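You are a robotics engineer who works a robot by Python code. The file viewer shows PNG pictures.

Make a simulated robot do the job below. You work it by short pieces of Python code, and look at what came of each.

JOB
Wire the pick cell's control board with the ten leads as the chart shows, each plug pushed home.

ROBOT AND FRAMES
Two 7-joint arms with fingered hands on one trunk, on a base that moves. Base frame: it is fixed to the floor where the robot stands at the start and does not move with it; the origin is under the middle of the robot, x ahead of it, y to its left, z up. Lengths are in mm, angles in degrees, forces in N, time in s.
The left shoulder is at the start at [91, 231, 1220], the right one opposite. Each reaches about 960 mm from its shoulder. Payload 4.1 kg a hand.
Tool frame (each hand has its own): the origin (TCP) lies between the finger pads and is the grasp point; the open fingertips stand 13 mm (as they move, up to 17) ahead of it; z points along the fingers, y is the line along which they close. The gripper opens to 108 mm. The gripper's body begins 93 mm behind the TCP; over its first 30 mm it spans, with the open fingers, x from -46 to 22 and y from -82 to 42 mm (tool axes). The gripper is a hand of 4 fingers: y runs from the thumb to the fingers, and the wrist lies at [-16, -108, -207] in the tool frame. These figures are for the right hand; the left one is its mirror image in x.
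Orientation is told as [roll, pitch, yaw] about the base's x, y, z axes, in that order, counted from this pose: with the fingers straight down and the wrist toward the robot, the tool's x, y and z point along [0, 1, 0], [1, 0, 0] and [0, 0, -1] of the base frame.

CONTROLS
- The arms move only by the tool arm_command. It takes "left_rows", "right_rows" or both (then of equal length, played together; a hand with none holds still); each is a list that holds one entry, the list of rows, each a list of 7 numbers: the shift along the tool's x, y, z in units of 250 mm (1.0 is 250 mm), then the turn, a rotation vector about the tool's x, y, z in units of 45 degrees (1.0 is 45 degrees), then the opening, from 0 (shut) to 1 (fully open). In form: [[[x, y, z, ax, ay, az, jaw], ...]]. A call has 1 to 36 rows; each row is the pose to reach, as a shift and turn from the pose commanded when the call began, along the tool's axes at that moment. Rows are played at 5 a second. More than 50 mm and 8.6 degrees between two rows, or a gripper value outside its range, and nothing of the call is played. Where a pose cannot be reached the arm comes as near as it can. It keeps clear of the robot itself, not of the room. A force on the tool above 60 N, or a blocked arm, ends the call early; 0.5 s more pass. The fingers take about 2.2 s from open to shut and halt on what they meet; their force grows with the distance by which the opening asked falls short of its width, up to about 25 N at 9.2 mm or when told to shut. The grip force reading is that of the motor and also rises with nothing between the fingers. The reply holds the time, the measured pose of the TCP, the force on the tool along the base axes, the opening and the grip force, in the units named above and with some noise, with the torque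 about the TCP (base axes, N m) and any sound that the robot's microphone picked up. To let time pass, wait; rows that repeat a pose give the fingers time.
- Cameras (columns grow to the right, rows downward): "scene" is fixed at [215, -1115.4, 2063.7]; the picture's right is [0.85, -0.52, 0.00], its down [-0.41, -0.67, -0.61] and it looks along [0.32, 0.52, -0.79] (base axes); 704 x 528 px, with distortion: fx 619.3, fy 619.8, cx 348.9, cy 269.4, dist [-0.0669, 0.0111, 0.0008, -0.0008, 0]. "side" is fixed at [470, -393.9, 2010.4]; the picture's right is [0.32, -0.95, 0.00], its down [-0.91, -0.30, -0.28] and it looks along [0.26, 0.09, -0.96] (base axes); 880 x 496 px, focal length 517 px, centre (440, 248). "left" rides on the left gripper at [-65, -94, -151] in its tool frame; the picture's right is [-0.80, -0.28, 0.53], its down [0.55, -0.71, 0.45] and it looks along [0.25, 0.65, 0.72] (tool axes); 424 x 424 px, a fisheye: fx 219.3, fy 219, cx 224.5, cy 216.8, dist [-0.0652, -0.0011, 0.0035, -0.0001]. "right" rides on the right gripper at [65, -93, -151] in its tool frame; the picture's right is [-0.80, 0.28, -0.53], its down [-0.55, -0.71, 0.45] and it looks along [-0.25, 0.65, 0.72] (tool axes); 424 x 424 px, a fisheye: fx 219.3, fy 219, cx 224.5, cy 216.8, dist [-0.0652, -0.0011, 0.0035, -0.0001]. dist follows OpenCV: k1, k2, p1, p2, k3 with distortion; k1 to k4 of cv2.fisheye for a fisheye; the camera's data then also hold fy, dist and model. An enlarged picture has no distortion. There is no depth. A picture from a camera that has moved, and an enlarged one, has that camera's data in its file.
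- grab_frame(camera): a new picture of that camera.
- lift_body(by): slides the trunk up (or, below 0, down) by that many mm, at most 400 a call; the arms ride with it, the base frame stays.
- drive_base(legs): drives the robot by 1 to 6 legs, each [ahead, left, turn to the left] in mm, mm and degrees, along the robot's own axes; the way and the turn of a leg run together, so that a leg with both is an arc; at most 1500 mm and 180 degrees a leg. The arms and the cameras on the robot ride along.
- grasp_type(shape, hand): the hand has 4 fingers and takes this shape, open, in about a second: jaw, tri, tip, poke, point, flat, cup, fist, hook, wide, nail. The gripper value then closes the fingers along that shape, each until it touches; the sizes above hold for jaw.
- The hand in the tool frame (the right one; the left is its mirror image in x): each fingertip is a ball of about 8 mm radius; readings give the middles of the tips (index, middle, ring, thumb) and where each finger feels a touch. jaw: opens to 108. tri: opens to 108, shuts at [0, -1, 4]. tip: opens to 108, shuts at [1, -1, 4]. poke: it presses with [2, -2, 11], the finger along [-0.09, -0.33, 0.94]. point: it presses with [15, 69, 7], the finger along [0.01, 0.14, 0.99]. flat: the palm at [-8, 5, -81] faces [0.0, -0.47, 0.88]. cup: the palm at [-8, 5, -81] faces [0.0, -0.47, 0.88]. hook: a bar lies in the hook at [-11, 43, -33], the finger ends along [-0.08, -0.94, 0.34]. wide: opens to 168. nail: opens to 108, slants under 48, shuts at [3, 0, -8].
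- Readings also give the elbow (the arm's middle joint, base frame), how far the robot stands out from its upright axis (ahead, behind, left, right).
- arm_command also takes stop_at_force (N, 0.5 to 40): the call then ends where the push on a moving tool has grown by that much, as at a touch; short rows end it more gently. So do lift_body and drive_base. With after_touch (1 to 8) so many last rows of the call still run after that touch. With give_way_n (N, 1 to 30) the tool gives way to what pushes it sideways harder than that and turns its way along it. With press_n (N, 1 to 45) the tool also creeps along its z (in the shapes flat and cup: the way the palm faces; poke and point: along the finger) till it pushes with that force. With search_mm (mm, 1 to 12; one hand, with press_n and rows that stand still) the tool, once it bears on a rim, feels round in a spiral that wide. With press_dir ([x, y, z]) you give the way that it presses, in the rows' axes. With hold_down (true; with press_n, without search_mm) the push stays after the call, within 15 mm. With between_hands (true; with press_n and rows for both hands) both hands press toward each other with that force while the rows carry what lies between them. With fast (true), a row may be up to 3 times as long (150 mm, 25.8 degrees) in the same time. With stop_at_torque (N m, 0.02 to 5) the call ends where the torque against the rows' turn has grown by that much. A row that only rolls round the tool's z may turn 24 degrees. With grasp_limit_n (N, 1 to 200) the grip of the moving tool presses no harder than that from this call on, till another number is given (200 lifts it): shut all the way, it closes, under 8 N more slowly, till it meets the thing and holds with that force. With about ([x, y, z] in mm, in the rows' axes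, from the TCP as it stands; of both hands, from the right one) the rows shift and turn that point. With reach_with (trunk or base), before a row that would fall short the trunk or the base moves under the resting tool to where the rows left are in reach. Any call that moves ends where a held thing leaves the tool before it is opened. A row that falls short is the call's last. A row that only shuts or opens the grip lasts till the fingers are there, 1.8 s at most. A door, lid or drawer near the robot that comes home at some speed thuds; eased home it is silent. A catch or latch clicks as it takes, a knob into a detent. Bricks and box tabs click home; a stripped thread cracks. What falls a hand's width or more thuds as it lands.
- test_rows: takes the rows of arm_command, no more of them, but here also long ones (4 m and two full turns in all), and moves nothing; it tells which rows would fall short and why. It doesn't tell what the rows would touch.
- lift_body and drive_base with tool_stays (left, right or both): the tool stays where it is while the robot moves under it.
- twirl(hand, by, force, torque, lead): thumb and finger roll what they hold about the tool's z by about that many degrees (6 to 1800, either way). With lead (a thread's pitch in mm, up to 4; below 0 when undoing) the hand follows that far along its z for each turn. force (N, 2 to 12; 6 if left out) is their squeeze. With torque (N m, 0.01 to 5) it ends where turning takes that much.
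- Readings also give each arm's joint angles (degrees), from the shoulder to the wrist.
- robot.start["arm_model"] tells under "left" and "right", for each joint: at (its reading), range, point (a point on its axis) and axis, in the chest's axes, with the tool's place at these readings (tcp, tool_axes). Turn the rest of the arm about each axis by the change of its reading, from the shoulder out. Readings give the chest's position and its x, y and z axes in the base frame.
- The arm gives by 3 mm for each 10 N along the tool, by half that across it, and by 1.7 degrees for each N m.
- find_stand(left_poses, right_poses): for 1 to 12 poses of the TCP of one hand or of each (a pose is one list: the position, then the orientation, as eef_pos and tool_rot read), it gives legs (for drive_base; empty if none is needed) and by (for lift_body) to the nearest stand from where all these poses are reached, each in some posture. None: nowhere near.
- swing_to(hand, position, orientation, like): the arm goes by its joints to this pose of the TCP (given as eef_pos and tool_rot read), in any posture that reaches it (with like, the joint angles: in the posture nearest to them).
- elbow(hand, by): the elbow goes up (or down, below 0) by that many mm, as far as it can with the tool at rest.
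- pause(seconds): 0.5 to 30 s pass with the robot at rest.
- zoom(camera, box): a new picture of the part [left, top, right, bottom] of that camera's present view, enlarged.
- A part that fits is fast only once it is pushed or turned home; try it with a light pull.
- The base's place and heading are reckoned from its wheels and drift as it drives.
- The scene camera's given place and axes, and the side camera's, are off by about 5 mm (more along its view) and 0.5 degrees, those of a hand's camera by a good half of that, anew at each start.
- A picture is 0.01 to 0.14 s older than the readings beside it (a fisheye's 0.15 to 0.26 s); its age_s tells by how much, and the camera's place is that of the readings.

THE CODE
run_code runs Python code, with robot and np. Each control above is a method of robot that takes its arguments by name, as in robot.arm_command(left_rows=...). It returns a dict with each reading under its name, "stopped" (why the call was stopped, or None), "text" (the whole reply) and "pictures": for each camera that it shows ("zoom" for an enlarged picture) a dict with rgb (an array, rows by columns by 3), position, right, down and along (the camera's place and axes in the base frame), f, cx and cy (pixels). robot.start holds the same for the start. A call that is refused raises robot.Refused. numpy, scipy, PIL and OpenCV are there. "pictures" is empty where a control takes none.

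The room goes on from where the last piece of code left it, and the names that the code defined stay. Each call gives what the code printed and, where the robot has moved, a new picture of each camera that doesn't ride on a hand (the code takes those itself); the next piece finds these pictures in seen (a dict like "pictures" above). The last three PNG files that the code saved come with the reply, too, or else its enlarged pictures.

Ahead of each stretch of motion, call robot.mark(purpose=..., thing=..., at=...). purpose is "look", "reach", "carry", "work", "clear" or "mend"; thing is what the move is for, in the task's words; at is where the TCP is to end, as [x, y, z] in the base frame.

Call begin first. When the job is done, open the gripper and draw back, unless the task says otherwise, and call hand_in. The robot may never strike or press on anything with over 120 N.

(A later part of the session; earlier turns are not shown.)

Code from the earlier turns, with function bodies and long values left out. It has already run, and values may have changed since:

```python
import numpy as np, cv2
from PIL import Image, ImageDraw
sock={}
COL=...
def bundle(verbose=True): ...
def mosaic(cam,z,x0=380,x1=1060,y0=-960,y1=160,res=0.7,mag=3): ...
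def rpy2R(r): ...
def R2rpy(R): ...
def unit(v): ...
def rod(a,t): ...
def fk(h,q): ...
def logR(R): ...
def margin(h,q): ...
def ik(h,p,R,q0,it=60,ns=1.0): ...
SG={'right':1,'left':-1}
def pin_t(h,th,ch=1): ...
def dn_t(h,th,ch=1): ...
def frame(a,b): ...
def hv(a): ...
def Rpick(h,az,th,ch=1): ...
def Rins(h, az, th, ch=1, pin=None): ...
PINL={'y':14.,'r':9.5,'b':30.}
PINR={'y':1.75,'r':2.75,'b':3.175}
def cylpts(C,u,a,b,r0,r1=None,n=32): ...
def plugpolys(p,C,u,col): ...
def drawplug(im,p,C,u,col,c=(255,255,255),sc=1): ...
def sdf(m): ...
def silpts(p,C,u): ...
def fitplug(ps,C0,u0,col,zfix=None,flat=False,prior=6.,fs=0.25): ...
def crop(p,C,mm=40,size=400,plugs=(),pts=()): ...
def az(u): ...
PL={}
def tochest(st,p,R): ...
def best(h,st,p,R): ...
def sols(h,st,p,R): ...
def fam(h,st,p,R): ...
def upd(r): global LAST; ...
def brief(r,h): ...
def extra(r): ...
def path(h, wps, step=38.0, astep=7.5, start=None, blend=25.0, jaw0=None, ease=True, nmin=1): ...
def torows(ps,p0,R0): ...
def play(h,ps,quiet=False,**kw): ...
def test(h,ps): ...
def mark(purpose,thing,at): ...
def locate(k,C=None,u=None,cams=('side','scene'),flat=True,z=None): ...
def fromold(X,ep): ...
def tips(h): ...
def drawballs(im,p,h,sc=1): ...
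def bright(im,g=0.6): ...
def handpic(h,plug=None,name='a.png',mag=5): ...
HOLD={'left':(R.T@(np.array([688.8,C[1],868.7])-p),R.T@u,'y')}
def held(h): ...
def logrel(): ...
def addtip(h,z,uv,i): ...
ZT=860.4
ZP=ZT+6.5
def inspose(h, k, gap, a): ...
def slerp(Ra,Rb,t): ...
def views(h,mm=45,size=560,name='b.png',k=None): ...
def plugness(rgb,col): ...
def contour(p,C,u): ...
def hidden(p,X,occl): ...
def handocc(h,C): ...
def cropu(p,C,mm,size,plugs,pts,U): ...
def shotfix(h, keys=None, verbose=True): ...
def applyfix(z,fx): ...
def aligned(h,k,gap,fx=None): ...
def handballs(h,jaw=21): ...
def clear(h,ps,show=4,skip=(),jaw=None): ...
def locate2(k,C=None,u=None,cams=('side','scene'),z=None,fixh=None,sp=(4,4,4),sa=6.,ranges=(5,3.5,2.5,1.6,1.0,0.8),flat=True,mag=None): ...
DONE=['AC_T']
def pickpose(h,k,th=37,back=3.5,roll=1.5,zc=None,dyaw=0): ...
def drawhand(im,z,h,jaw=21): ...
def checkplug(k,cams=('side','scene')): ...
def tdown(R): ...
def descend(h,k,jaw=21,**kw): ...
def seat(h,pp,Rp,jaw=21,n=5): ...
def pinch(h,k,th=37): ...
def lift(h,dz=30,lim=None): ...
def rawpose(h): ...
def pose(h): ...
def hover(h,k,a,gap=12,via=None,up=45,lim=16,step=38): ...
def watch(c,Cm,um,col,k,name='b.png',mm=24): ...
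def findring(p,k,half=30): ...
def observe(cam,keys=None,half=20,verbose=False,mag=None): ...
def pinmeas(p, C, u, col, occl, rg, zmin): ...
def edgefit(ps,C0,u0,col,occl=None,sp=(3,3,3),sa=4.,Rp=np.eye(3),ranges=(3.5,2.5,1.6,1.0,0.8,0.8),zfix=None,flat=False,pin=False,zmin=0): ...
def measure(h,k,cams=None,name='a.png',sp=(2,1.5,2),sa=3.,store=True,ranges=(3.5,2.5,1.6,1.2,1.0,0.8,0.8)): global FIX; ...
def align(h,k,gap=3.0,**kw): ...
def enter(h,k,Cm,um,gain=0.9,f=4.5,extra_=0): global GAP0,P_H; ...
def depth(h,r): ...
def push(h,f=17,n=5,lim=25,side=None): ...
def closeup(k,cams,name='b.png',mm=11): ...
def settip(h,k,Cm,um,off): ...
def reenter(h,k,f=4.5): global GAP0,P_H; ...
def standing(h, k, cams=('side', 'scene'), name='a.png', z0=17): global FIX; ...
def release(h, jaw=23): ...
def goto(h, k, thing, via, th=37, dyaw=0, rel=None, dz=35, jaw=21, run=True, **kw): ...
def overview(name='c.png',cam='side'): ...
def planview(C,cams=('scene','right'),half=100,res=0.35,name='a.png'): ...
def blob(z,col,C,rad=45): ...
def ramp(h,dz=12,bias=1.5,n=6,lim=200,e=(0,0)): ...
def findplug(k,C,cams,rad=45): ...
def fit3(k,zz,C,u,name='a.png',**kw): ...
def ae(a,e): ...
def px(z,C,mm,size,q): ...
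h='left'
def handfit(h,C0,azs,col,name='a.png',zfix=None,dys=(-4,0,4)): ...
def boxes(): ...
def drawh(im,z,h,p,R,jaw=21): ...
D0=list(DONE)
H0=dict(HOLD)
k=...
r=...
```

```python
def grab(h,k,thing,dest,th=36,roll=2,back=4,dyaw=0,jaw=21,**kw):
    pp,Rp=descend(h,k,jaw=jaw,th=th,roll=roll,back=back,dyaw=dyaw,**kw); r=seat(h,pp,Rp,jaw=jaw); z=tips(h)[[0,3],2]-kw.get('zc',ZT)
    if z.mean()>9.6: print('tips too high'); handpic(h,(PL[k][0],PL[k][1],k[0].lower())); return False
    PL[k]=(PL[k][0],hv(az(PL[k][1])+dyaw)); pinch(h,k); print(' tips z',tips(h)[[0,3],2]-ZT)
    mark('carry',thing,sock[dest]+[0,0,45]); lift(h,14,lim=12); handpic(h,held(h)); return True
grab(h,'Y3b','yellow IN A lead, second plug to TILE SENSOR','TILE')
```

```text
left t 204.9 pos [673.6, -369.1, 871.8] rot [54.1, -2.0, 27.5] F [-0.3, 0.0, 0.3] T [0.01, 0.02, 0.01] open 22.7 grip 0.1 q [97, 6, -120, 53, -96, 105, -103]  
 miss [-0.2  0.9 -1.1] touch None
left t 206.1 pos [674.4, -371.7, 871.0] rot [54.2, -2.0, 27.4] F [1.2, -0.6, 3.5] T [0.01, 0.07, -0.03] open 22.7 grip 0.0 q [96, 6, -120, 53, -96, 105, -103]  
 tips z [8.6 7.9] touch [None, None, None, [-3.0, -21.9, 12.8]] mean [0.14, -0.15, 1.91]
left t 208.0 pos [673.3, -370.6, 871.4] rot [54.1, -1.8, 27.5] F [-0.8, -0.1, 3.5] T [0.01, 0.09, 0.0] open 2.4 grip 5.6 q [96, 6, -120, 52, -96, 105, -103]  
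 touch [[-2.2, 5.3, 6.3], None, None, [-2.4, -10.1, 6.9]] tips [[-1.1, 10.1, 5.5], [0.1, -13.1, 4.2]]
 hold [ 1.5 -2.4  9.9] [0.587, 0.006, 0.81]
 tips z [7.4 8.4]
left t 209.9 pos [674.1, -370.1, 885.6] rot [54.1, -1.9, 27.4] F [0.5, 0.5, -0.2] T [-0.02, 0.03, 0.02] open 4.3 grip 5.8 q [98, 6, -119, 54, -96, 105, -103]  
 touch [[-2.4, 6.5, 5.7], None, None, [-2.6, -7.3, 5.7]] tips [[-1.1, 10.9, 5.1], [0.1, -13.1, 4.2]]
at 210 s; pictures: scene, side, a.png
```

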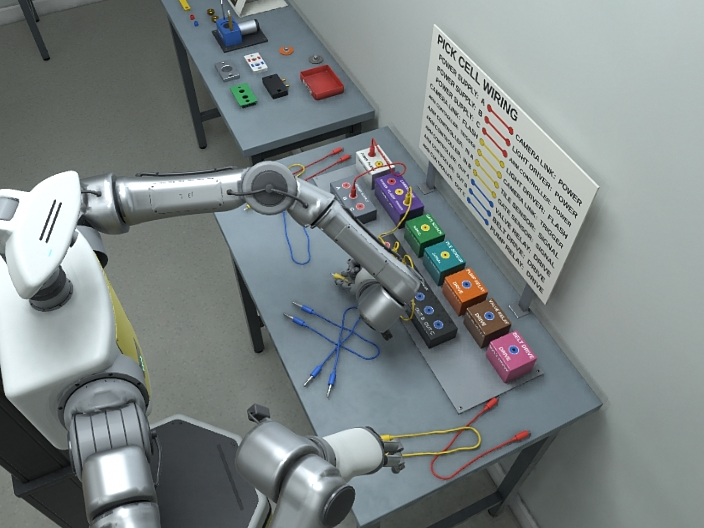

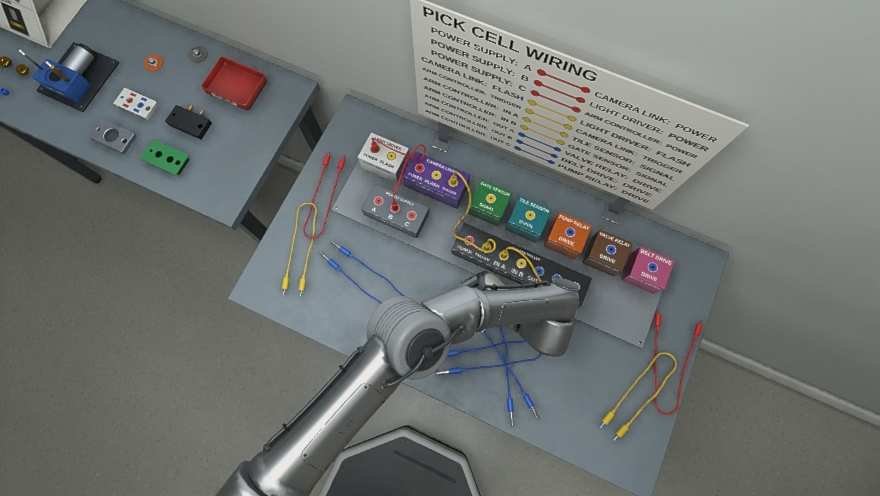

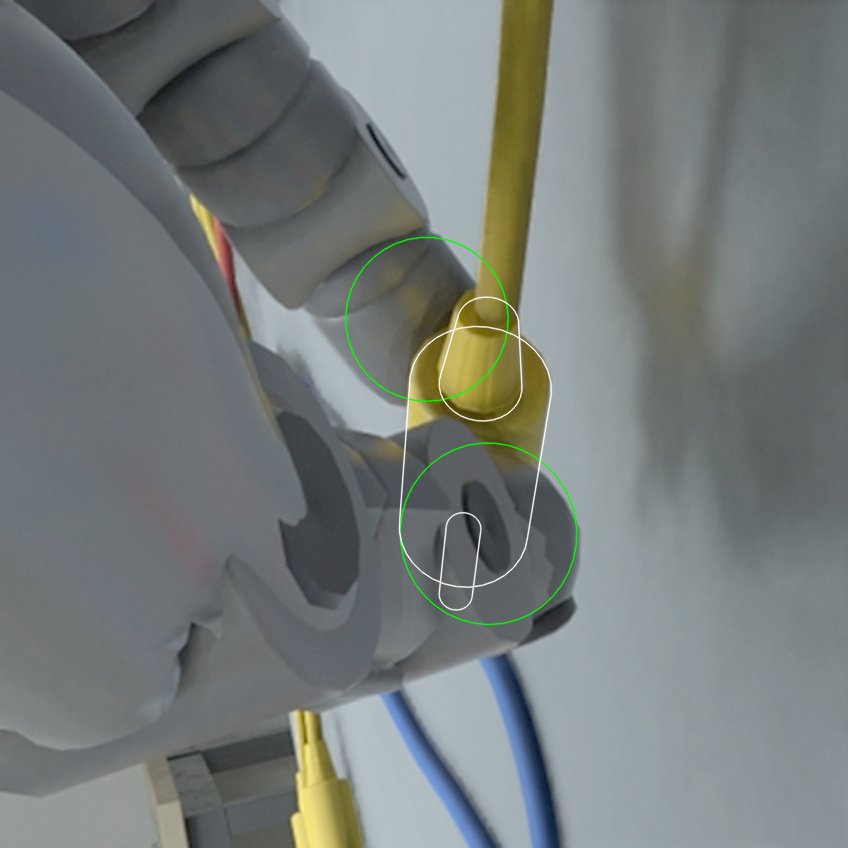

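```python
k='TILE'; HOLD[h]=(np.array([1.0,-2.0,9.5]),pin_t(h,37),'y')
r=hover(h,k,-30,gap=14,via=[(700,-400,975,0.2),(820,-470,1065,0.65),(925,-480,1050,0.95)],lim=12); print(r['left_fingertips'])
Cm,um=measure(h,k,sa=5)
```

```text
clear: 
test: every row is in reach
left fingertips at the last pose, as now bent (base frame): [[902.0, -456.0, 975.0], [854.0, -444.0, 1022.0], [835.0, -435.0, 1018.0], [889.0, -476.0, 975.0]]
left t 213.8 pos [893.4, -462.9, 978.8] rot [-36.8, 0.2, 59.9] F [0.1, -0.3, -0.2] T [-0.04, -0.01, 0.03] open 4.9 grip 5.0 q [102, 22, -108, 58, -113, 66, -31]  
 touch [[-1.8, 6.4, 5.6], None, None, [-2.6, -7.2, 5.2]] None
[[-1.9, 10.5, 5.4], [8.8, -3.0, -62.3], [27.9, -5.4, -71.6], [0.1, -13.1, 4.2]]
shot 4 shift [-1.5 -0.   1.1] rot [0.1, 0.03, 0.02] res 0.03
shot 8 shift [ 0.  -0.7 -1.1] rot [0.12, 0.03, 0.17] res 0.11
plug in tool [ 0.1 -3.1  7.9] theta 38.9 side -0.1 {'n': [23, 21, 22, 19], 'pin': [0, 0, 0, 1], 'rms': 0.1, 'tipsd': [0.74, 0.39, 0.28]}
tip - socket [-1.7  0.5 17.3] lean xy deg [-2.   0.7]
at 214 s; pictures: scene, side, a.png
```

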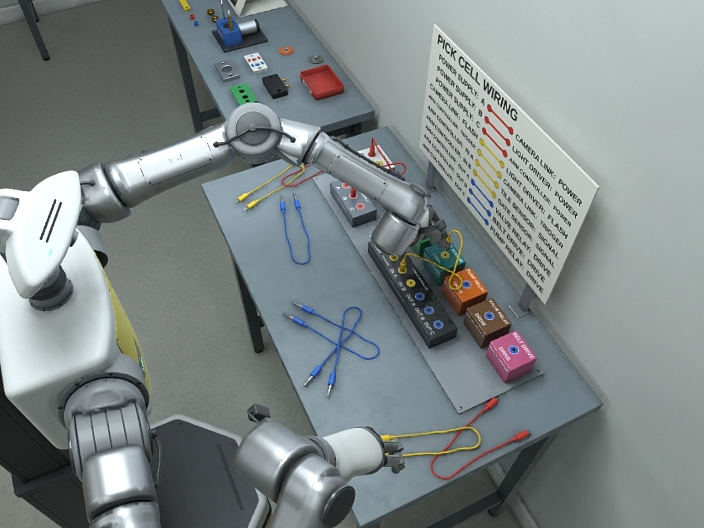

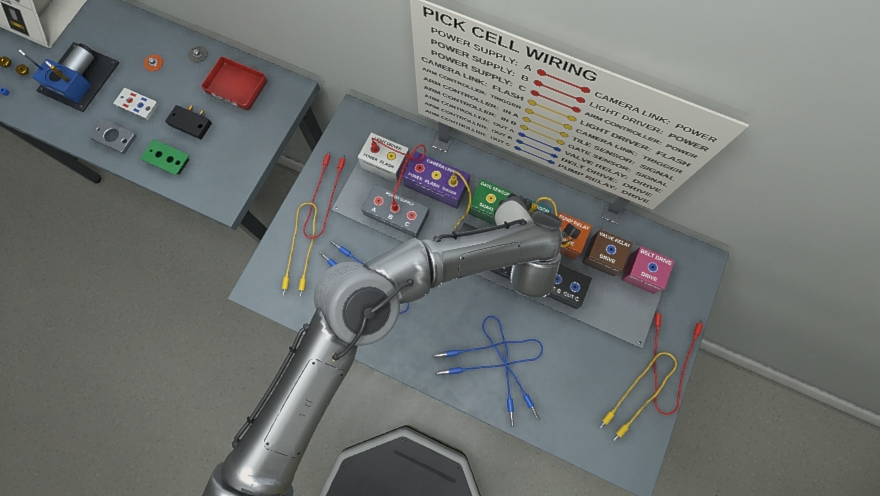

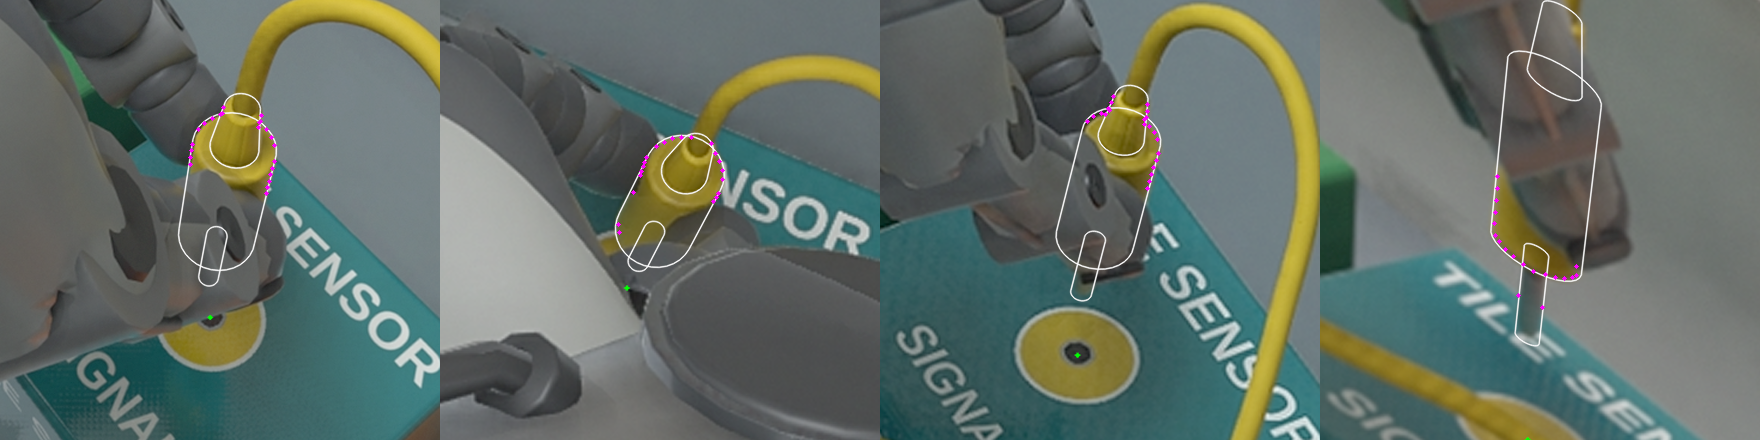

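```python
Cm,um=align(h,k); closeup(k,('scene','right'))
```

```text
left t 215.3 pos [893.4, -464.7, 962.3] rot [-39.0, -0.3, 60.0] F [-0.3, 0.0, -0.7] T [0.02, 0.01, -0.01] open 5.2 grip 5.1 q [102, 21, -110, 59, -116, 64, -27]  
shot 4 shift [-0.2 -0.8 -0.2] rot [-0.07, 0.03, -0.09] res 0.04
shot 8 shift [ 0.2 -0.6 -1.4] rot [0.12, 0.01, 0.18] res 0.19
plug in tool [ 0.1 -2.8  8. ] theta 38.2 side -0.6 {'n': [24, 23, 21, 16], 'pin': [0, 0, 0, 1], 'rms': 0.11, 'tipsd': [0.56, 0.34, 0.26]}
tip - socket [ 0.2 -1.1  2.8] lean xy deg [ 0.4 -0.7]
at 215 s; pictures: scene, side, a.png, b.png
```

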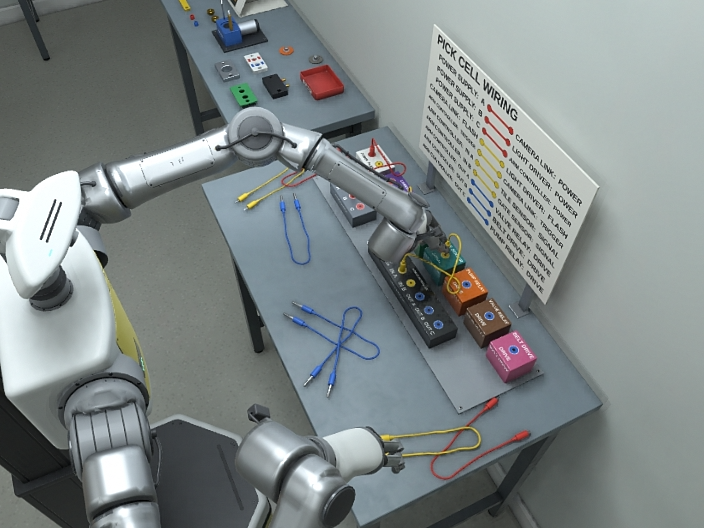

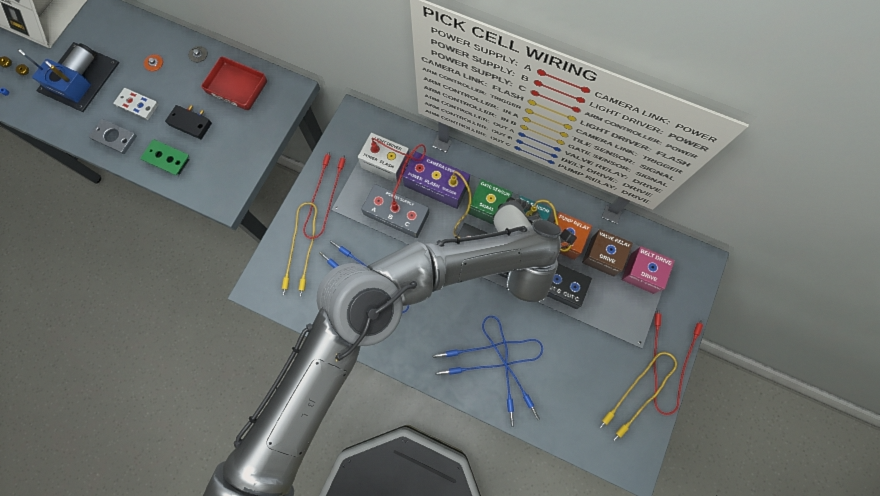

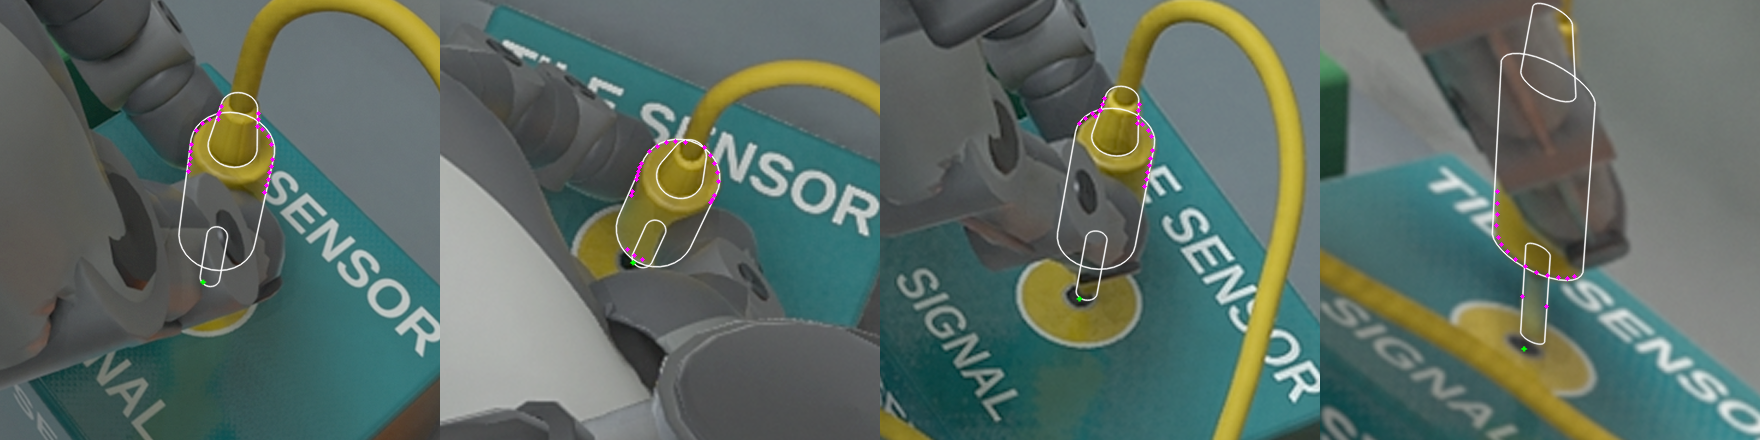

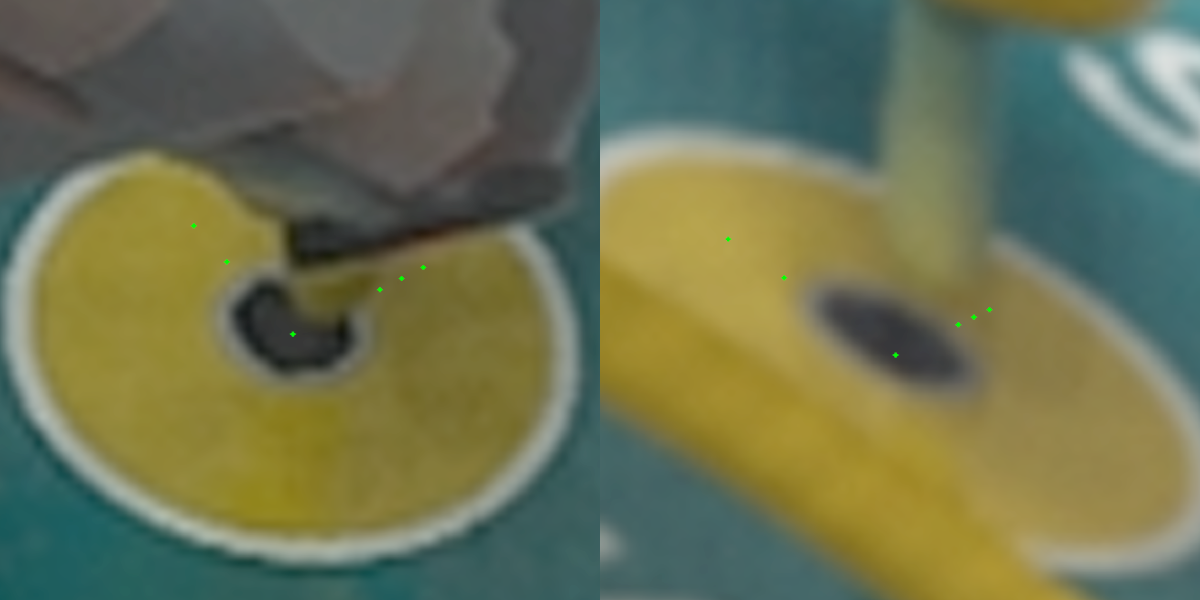

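```python
mark('work','yellow plug into TILE SENSOR',pose(h)[0]-[0,0,17])
r=enter(h,k,Cm,um,gain=0.9); C,d=standing(h,k,z0=20)
```

```text
left t 217.8 pos [894.5, -463.7, 954.8] rot [-39.0, -0.2, 60.0] F [-0.9, -0.1, 0.8] T [-0.03, -0.02, -0.01] open 3.6 grip 10.7 q [101, 21, -110, 58, -116, 64, -26] STOP stopped in row 10 (left hand): the force on the tool changed by as much as was asked; the commanded pose now lies on the row's line, as far along as the tool got
 depth by arm 4.8 shift [0.8 1. ] touch [[-1.8, 5.5, 5.1], None, None, [-2.9, -6.2, 5.5]] heard None mean None
gap under shoulder 8.9 off [0.5 0.8] | plug from pinch: forward 1.8 side -3.3 up -2.8 [23, 26, 23]
at 218 s; pictures: scene, side, a.png
```

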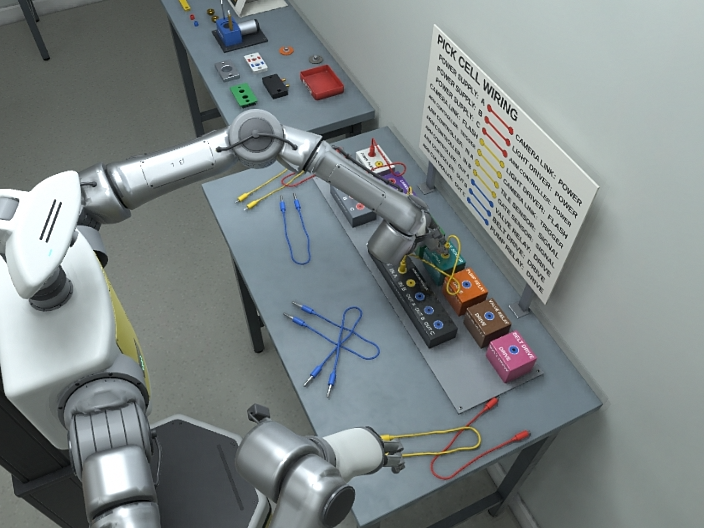

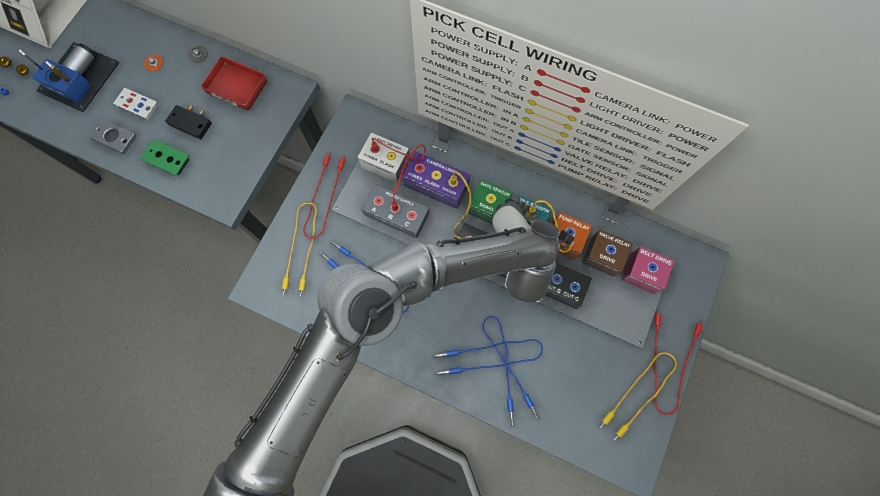

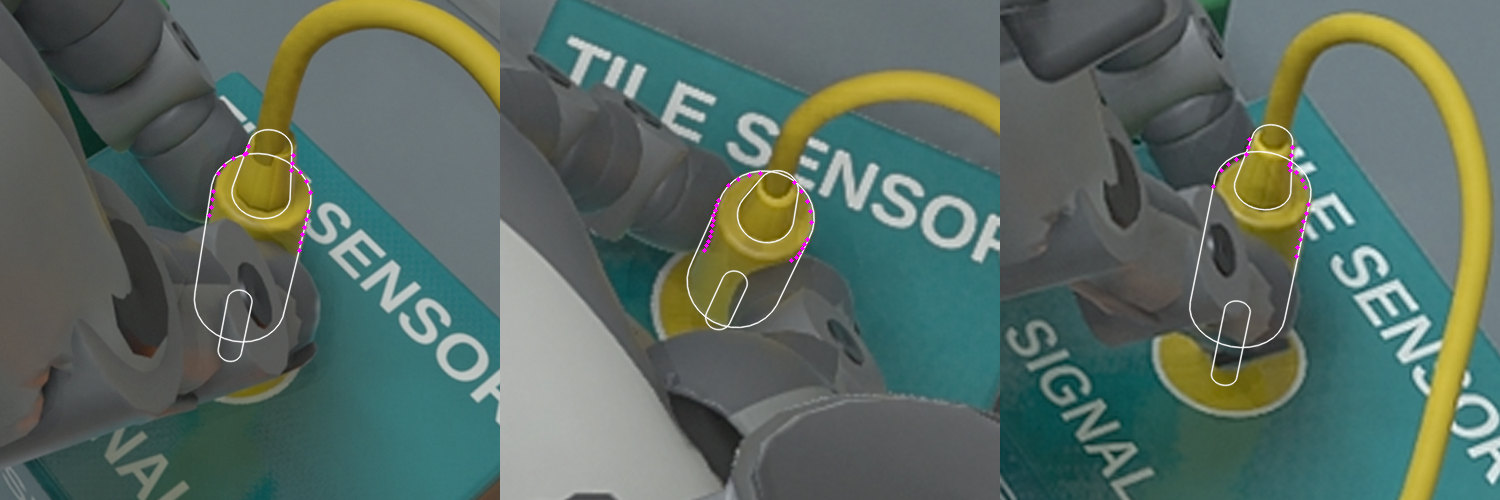

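```python
r=ramp(h,11,1.2); C,d=standing(h,k,z0=16); print(r['left_fingertips'])
```

```text
left t 219.6 pos [894.4, -462.4, 949.5] rot [-39.2, -0.3, 60.0] F [-3.4, -0.3, 11.4] T [-0.03, -0.04, -0.02] open 3.5 grip 25.3 q [100, 20, -110, 58, -117, 64, -26]  
 depth by arm 10.8 shift [0.5 2.3] touch [[-2.8, 5.9, 4.6], None, None, [-2.4, -6.9, 4.3]] heard None mean None
gap under shoulder 4.6 off [1.  0.6] | plug from pinch: forward 3.4 side -2.2 up -2.3 [24, 22, 26]
[[-0.3, 9.3, 4.0], [8.8, -3.0, -62.3], [27.9, -5.4, -71.6], [-0.5, -11.4, 3.0]]
at 220 s; pictures: scene, side, a.png
```

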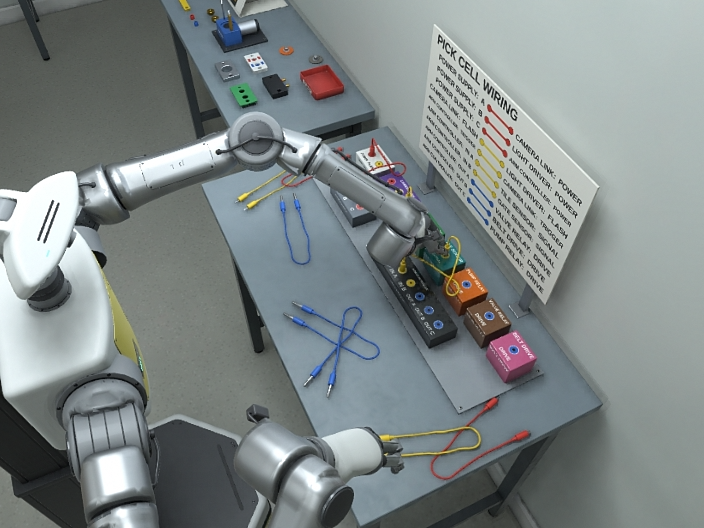

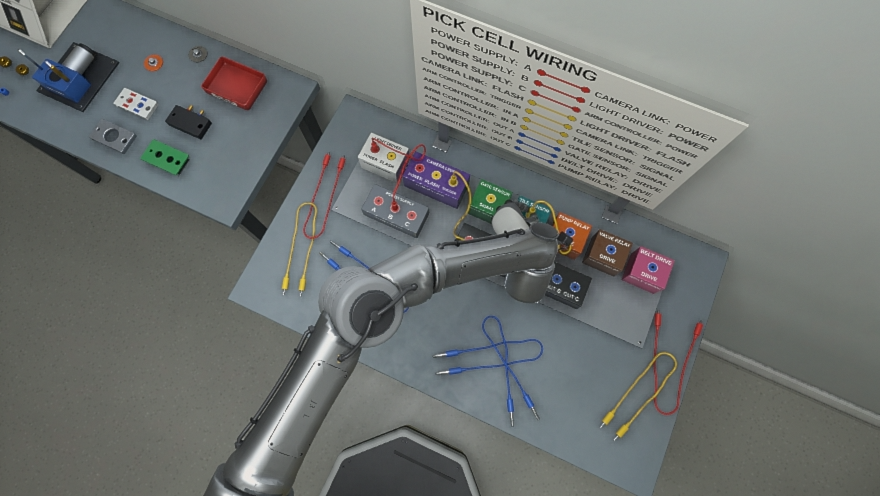

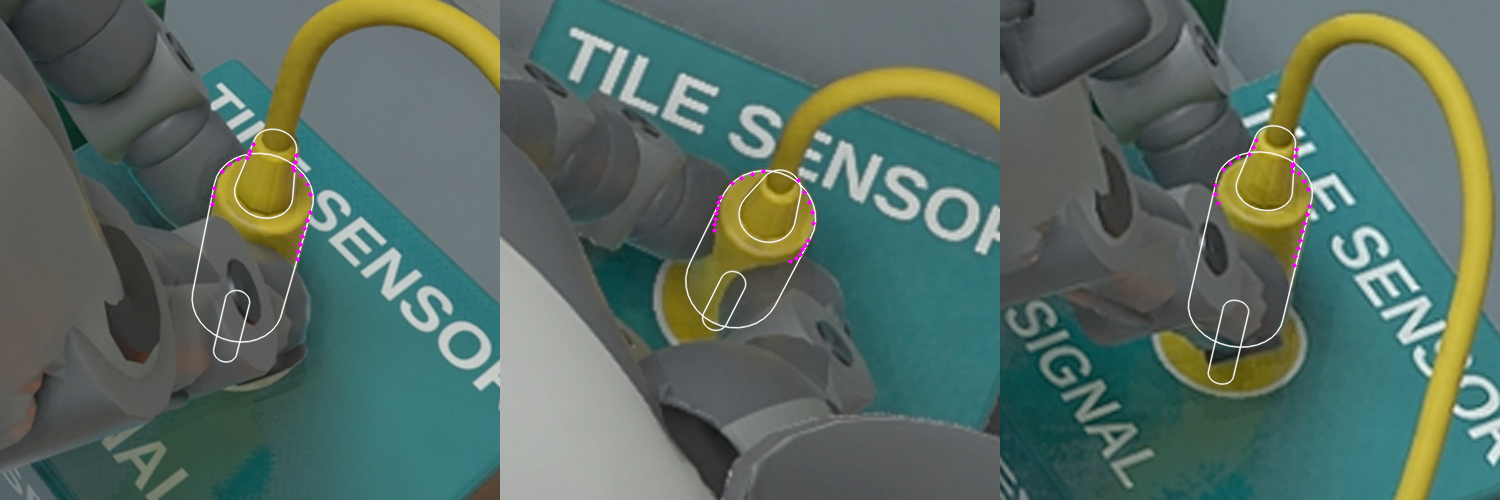

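```python
r=ramp(h,10,1.4,5,e=(-0.3,-0.6)); C,d=standing(h,k,z0=13.5); print(r['left_fingertips'])
```

```text
left t 221.3 pos [893.3, -463.3, 944.2] rot [-39.6, -0.4, 60.0] F [-6.8, 4.0, 19.6] T [-0.03, -0.07, 0.03] open 3.7 grip 25.3 q [100, 20, -110, 57, -118, 63, -26]  
 depth by arm 16.0 shift [-0.1  0.6] touch [[-3.1, 5.5, 5.9], None, None, [-1.6, -6.0, 3.5]] heard snap mean None
gap under shoulder 0.2 off [0.8 0.1] | plug from pinch: forward 3.7 side -1.7 up -1.3 [25, 22, 25]
[[-0.3, 9.3, 4.0], [8.8, -3.0, -62.3], [27.9, -5.4, -71.6], [-0.5, -11.4, 3.0]]
at 221 s; pictures: scene, side, a.png
```

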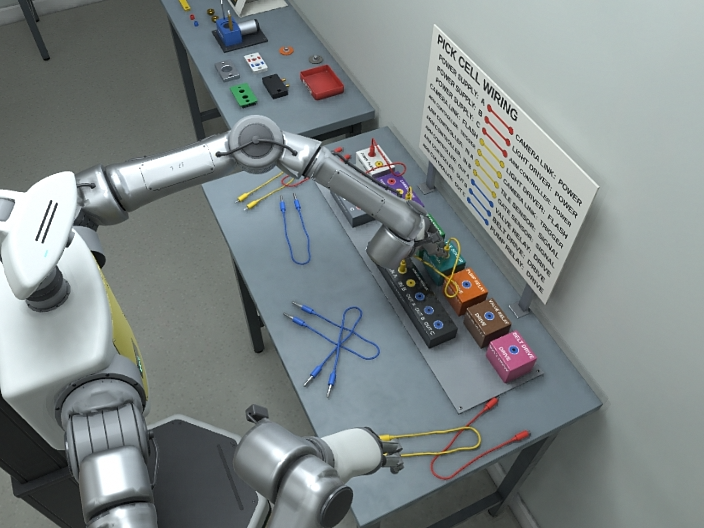

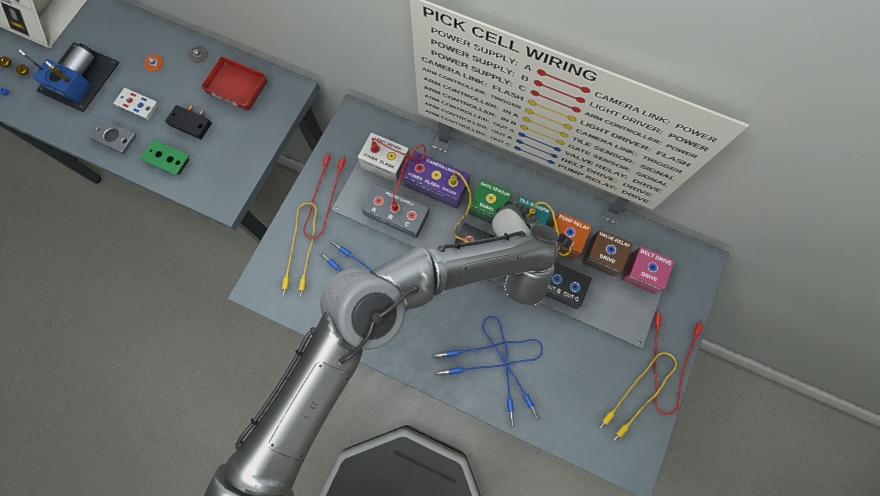

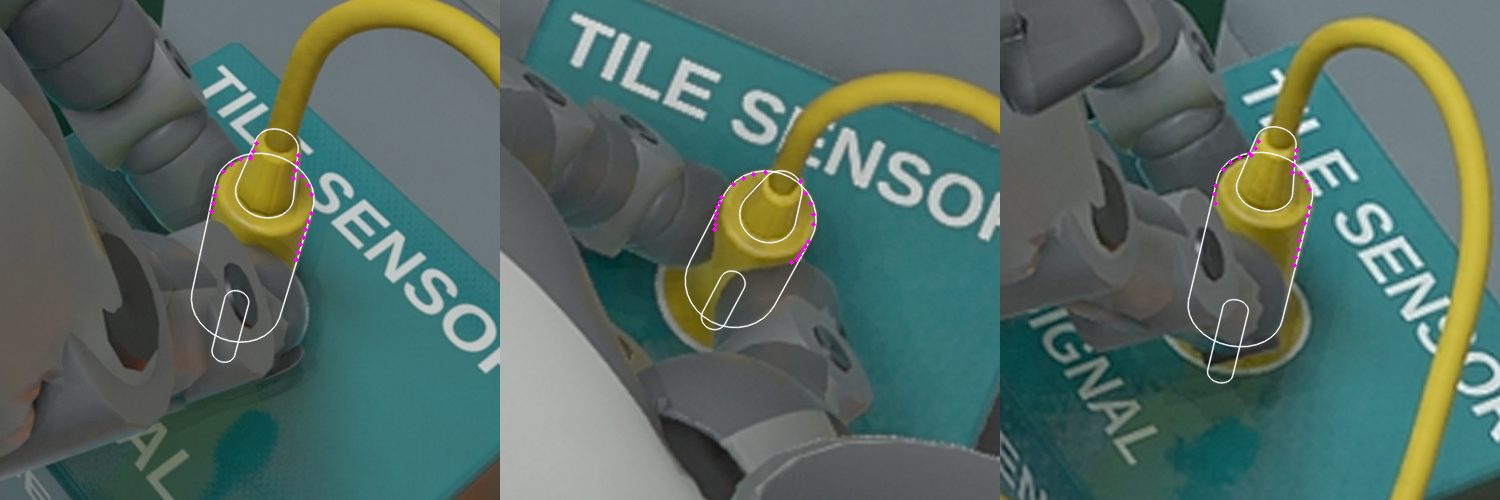

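```python
DONE.append('TILE')
ims=[locate2('B1a',C=[702,-91,ZP],u=68,flat=False),locate2('B1b',C=[666,-77,ZP],u=68,flat=False)]
Image.fromarray(np.vstack(ims)).save('a.png')
```

```text
B1a [701.4 -91.3 868. ] az 73.1 el -1.6 {'n': [57, 51], 'pin': [], 'rms': 0.1, 'tipsd': [0.28, 0.24, 0.75]}
B1b [665.2 -77.  867.6] az 67.6 el -0.6 {'n': [57, 51], 'pin': [], 'rms': 0.16, 'tipsd': [0.28, 0.25, 0.78]}
at 221 s; pictures: a.png
```

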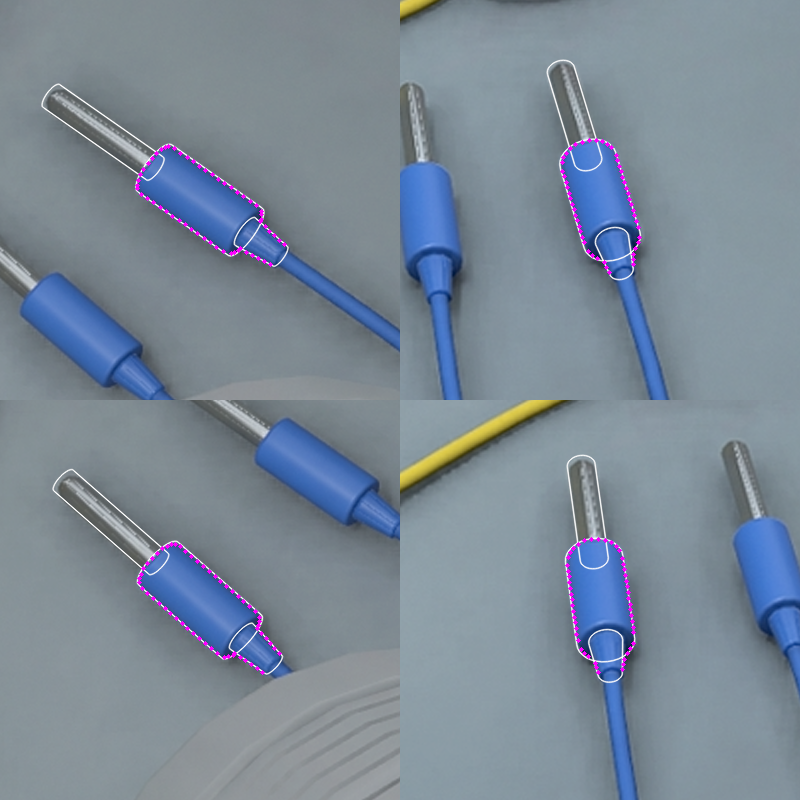

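```python
def near(h,pp,Rp,k2,jaw=21):
    names,A=handballs(h,jaw); X=pp+A[:,:3]@Rp.T; C,u=PL[k2]; out=[]
    for s,r_ in [(s,6.5) for s in np.linspace(-9,9,7)]+[(s,3.5) for s in(-16,-21)]+[(s,PINR[k2[0].lower()]) for s in np.linspace(14,13+PINL[k2[0].lower()],4)]:
        d=np.linalg.norm(X-(C+u*s),axis=1)-A[:,3]-r_; out.append((d.min(),names[d.argmin()]))
    print('near',k2,min(out)); return min(out)[0]
pp,Rp=pickpose(h,'B1a',th=36,back=4,roll=2); near(h,pp,Rp,'B1b')
r=goto(h,'B1a','blue lead, first plug',via=[(850,-440,1045,0.1),(740,-200,1040,0.7)],th=36,roll=2,back=4,rel='yellow plug in TILE SENSOR')
handpic(h,(PL['B1a'][0],PL['B1a'][1],'b'),'a.png',mag=4)
```

```text
near B1b (np.float64(5.6312870938157396), 'thumb')
pick clear: index/table 7@0, thumb/table 12@0, cam/table 24@0
way clear: 
test: every row is in reach
left fingertips at the last pose, as now bent (base frame): [[712.0, -99.0, 860.0], [685.0, -141.0, 907.0], [684.0, -136.0, 927.0], [692.0, -94.0, 860.0]]
left t 228.3 pos [699.5, -98.7, 909.4] rot [54.1, -2.0, -17.0] F [0.4, 0.2, -0.3] T [0.0, 0.04, 0.02] open 23.4 grip 0.0 q [105, 49, -132, 115, -145, 81, -100]
at 228 s; pictures: scene, side, a.png
```

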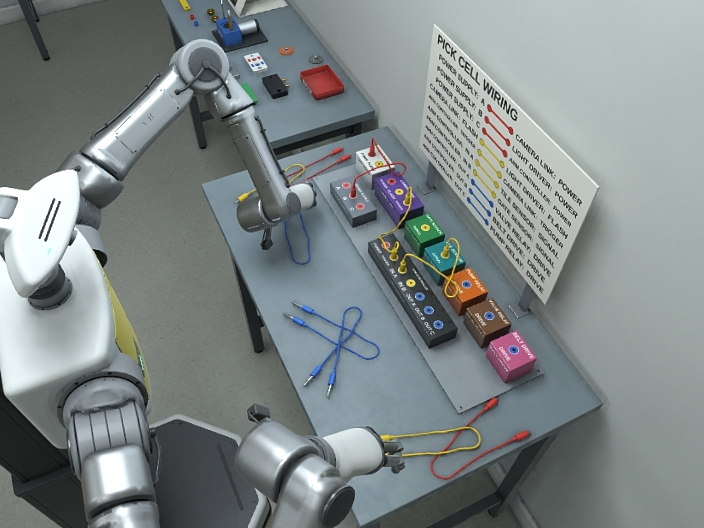

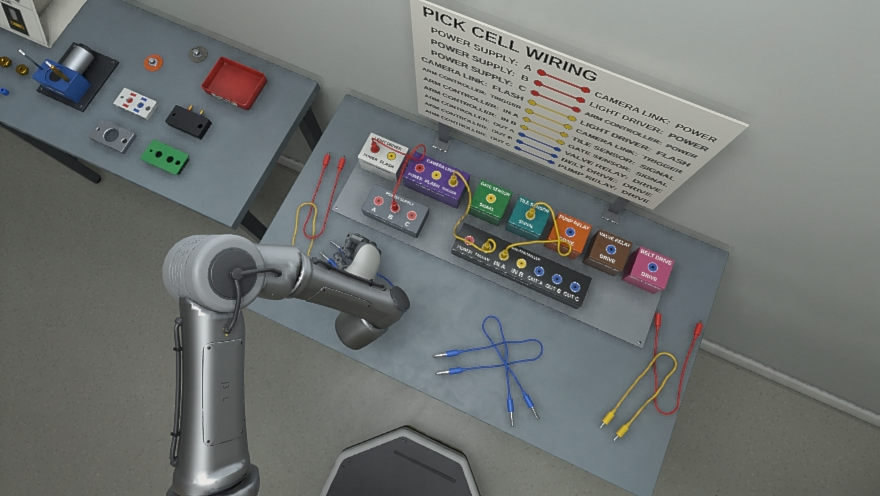

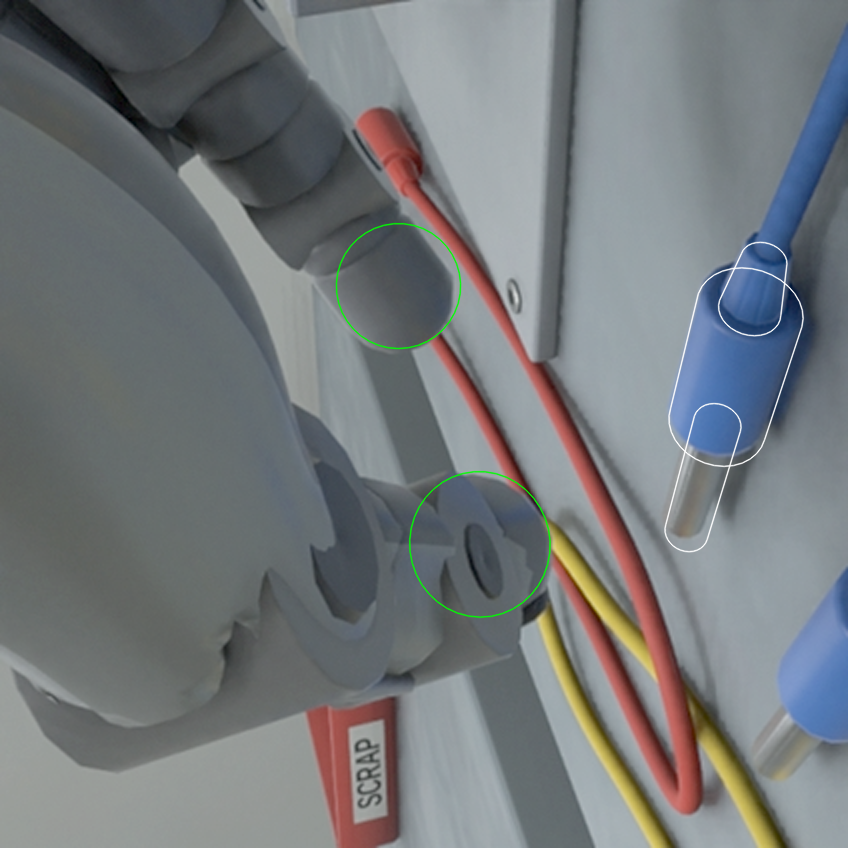

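```python
grab(h,'B1a','blue lead, first plug to OUT A','OUT_A')
```

```text
left t 230.2 pos [699.2, -98.4, 872.7] rot [54.1, -2.0, -17.0] F [0.5, 0.1, -0.5] T [0.04, 0.03, -0.01] open 23.4 grip 0.0 q [100, 47, -132, 112, -148, 82, -97]  
 miss [ 0.9 -0.6 -0.1] touch None
left t 231.6 pos [698.8, -99.1, 869.7] rot [54.2, -2.0, -17.2] F [0.5, -0.9, 5.0] T [0.05, 0.09, -0.03] open 20.9 grip 0.0 q [100, 46, -132, 112, -148, 82, -97]  
 tips z [9.2 9.1] touch [None, None, None, [-3.0, -23.0, 13.6]] mean [0.12, 0.2, 3.03]
left t 233.1 pos [699.4, -98.7, 871.8] rot [54.2, -2.0, -17.2] F [-1.6, 0.3, 2.2] T [0.02, 0.0, 0.0] open 6.3 grip 6.0 q [100, 47, -132, 112, -148, 82, -97]  
 touch [[-2.0, 6.7, 4.9], None, None, [-2.8, -8.2, 5.9]] tips [[-0.8, 12.2, 4.5], [0.2, -12.1, 4.1]]
 hold [ 0.6 -0.7  8. ] [0.586, -0.004, 0.81]
 tips z [8.9 9.1]
left t 234.3 pos [699.8, -96.8, 884.8] rot [54.1, -2.0, -17.1] F [0.3, 0.1, -0.6] T [0.03, -0.03, -0.01] open 4.8 grip 4.9 q [102, 48, -132, 114, -147, 81, -98]  
 touch [[-1.7, 7.4, 5.3], None, None, [-2.1, -5.4, 4.3]] tips [[-1.2, 11.1, 4.8], [-0.1, -11.6, 3.2]]
at 234 s; pictures: scene, side, a.png
```

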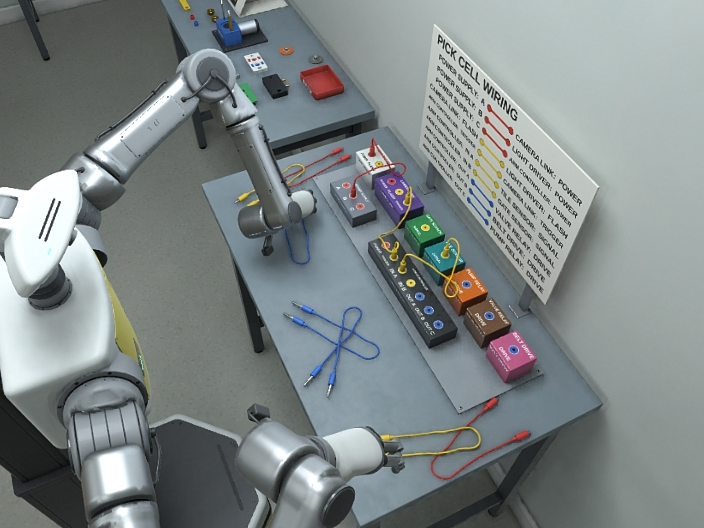

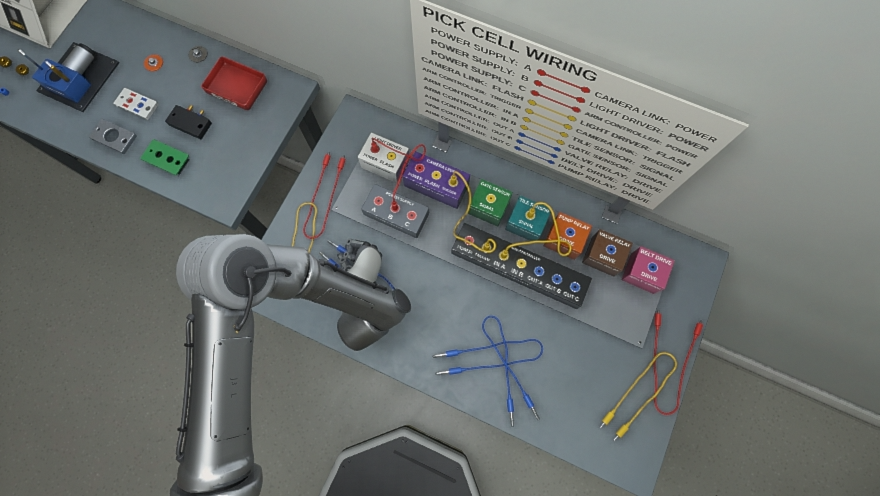

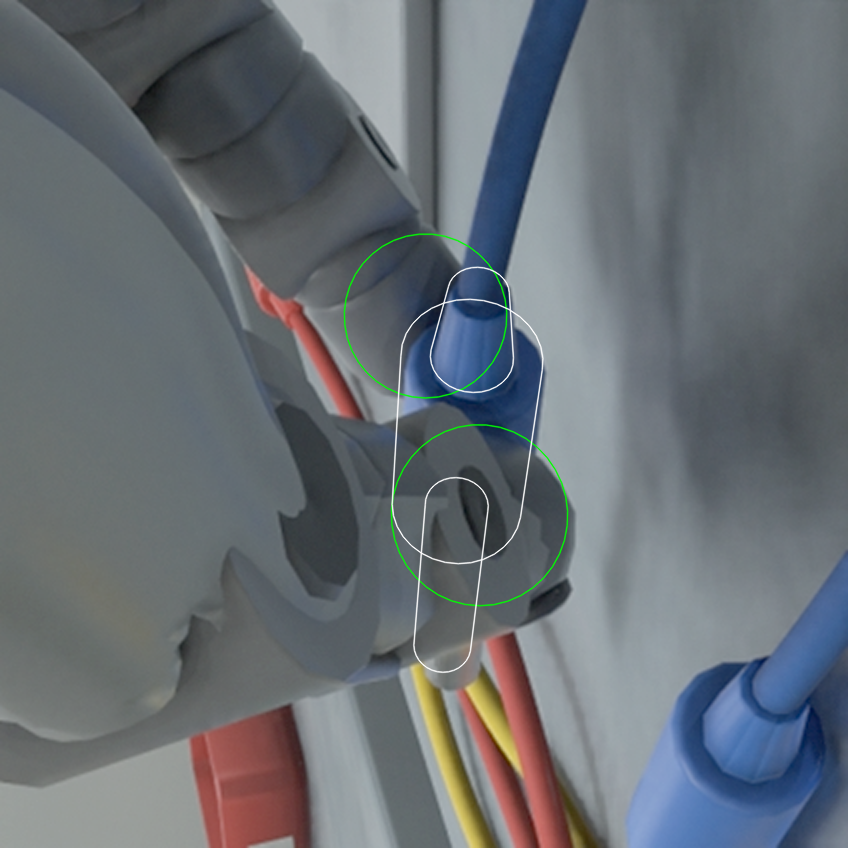

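```python
k='OUT_A'; HOLD[h]=(np.array([0.8,-2.0,8.5]),pin_t(h,37),'b')
r=hover(h,k,-20,gap=14,via=[(705,-130,950,0.12),(722,-300,1000,0.45),(735,-480,1015,0.85),(770,-522,1005,1.0)],lim=12); print(r['left_fingertips'])
Cm,um=measure(h,k,sa=4)
```

```text
clear: 
test: every row is in reach
left fingertips at the last pose, as now bent (base frame): [[789.0, -510.0, 967.0], [738.0, -506.0, 1015.0], [720.0, -503.0, 1010.0], [779.0, -532.0, 968.0]]
left t 238.9 pos [783.1, -518.8, 970.5] rot [-36.9, -0.1, 70.0] F [0.2, -0.1, 0.1] T [-0.01, 0.02, -0.01] open 7.4 grip 5.8 q [96, 16, -90, 70, -126, 94, -17]  
 touch [[-2.3, 5.4, 5.7], None, None, [-2.2, -5.9, 4.8]] None
[[-0.5, 11.2, 3.7], [8.2, -1.9, -63.0], [27.3, -5.2, -71.2], [-0.1, -11.6, 3.2]]
shot 11 shift [0.3 1.2 0.5] rot [0.02, -0.02, 0.08] res 0.08
shot 7 shift [ 0.5 -0.7 -1.3] rot [0.12, 0.03, 0.18] res 0.13
plug in tool [ 0.6 -1.7  9. ] theta 36.2 side 1.8 {'n': [23, 25, 9, 25], 'pin': [0, 1, 0, 4], 'rms': 0.17, 'tipsd': [0.24, 0.13, 0.23]}
tip - socket [ 1.7  3.2 11.8] lean xy deg [1.3 1.5]
at 239 s; pictures: scene, side, a.png
```

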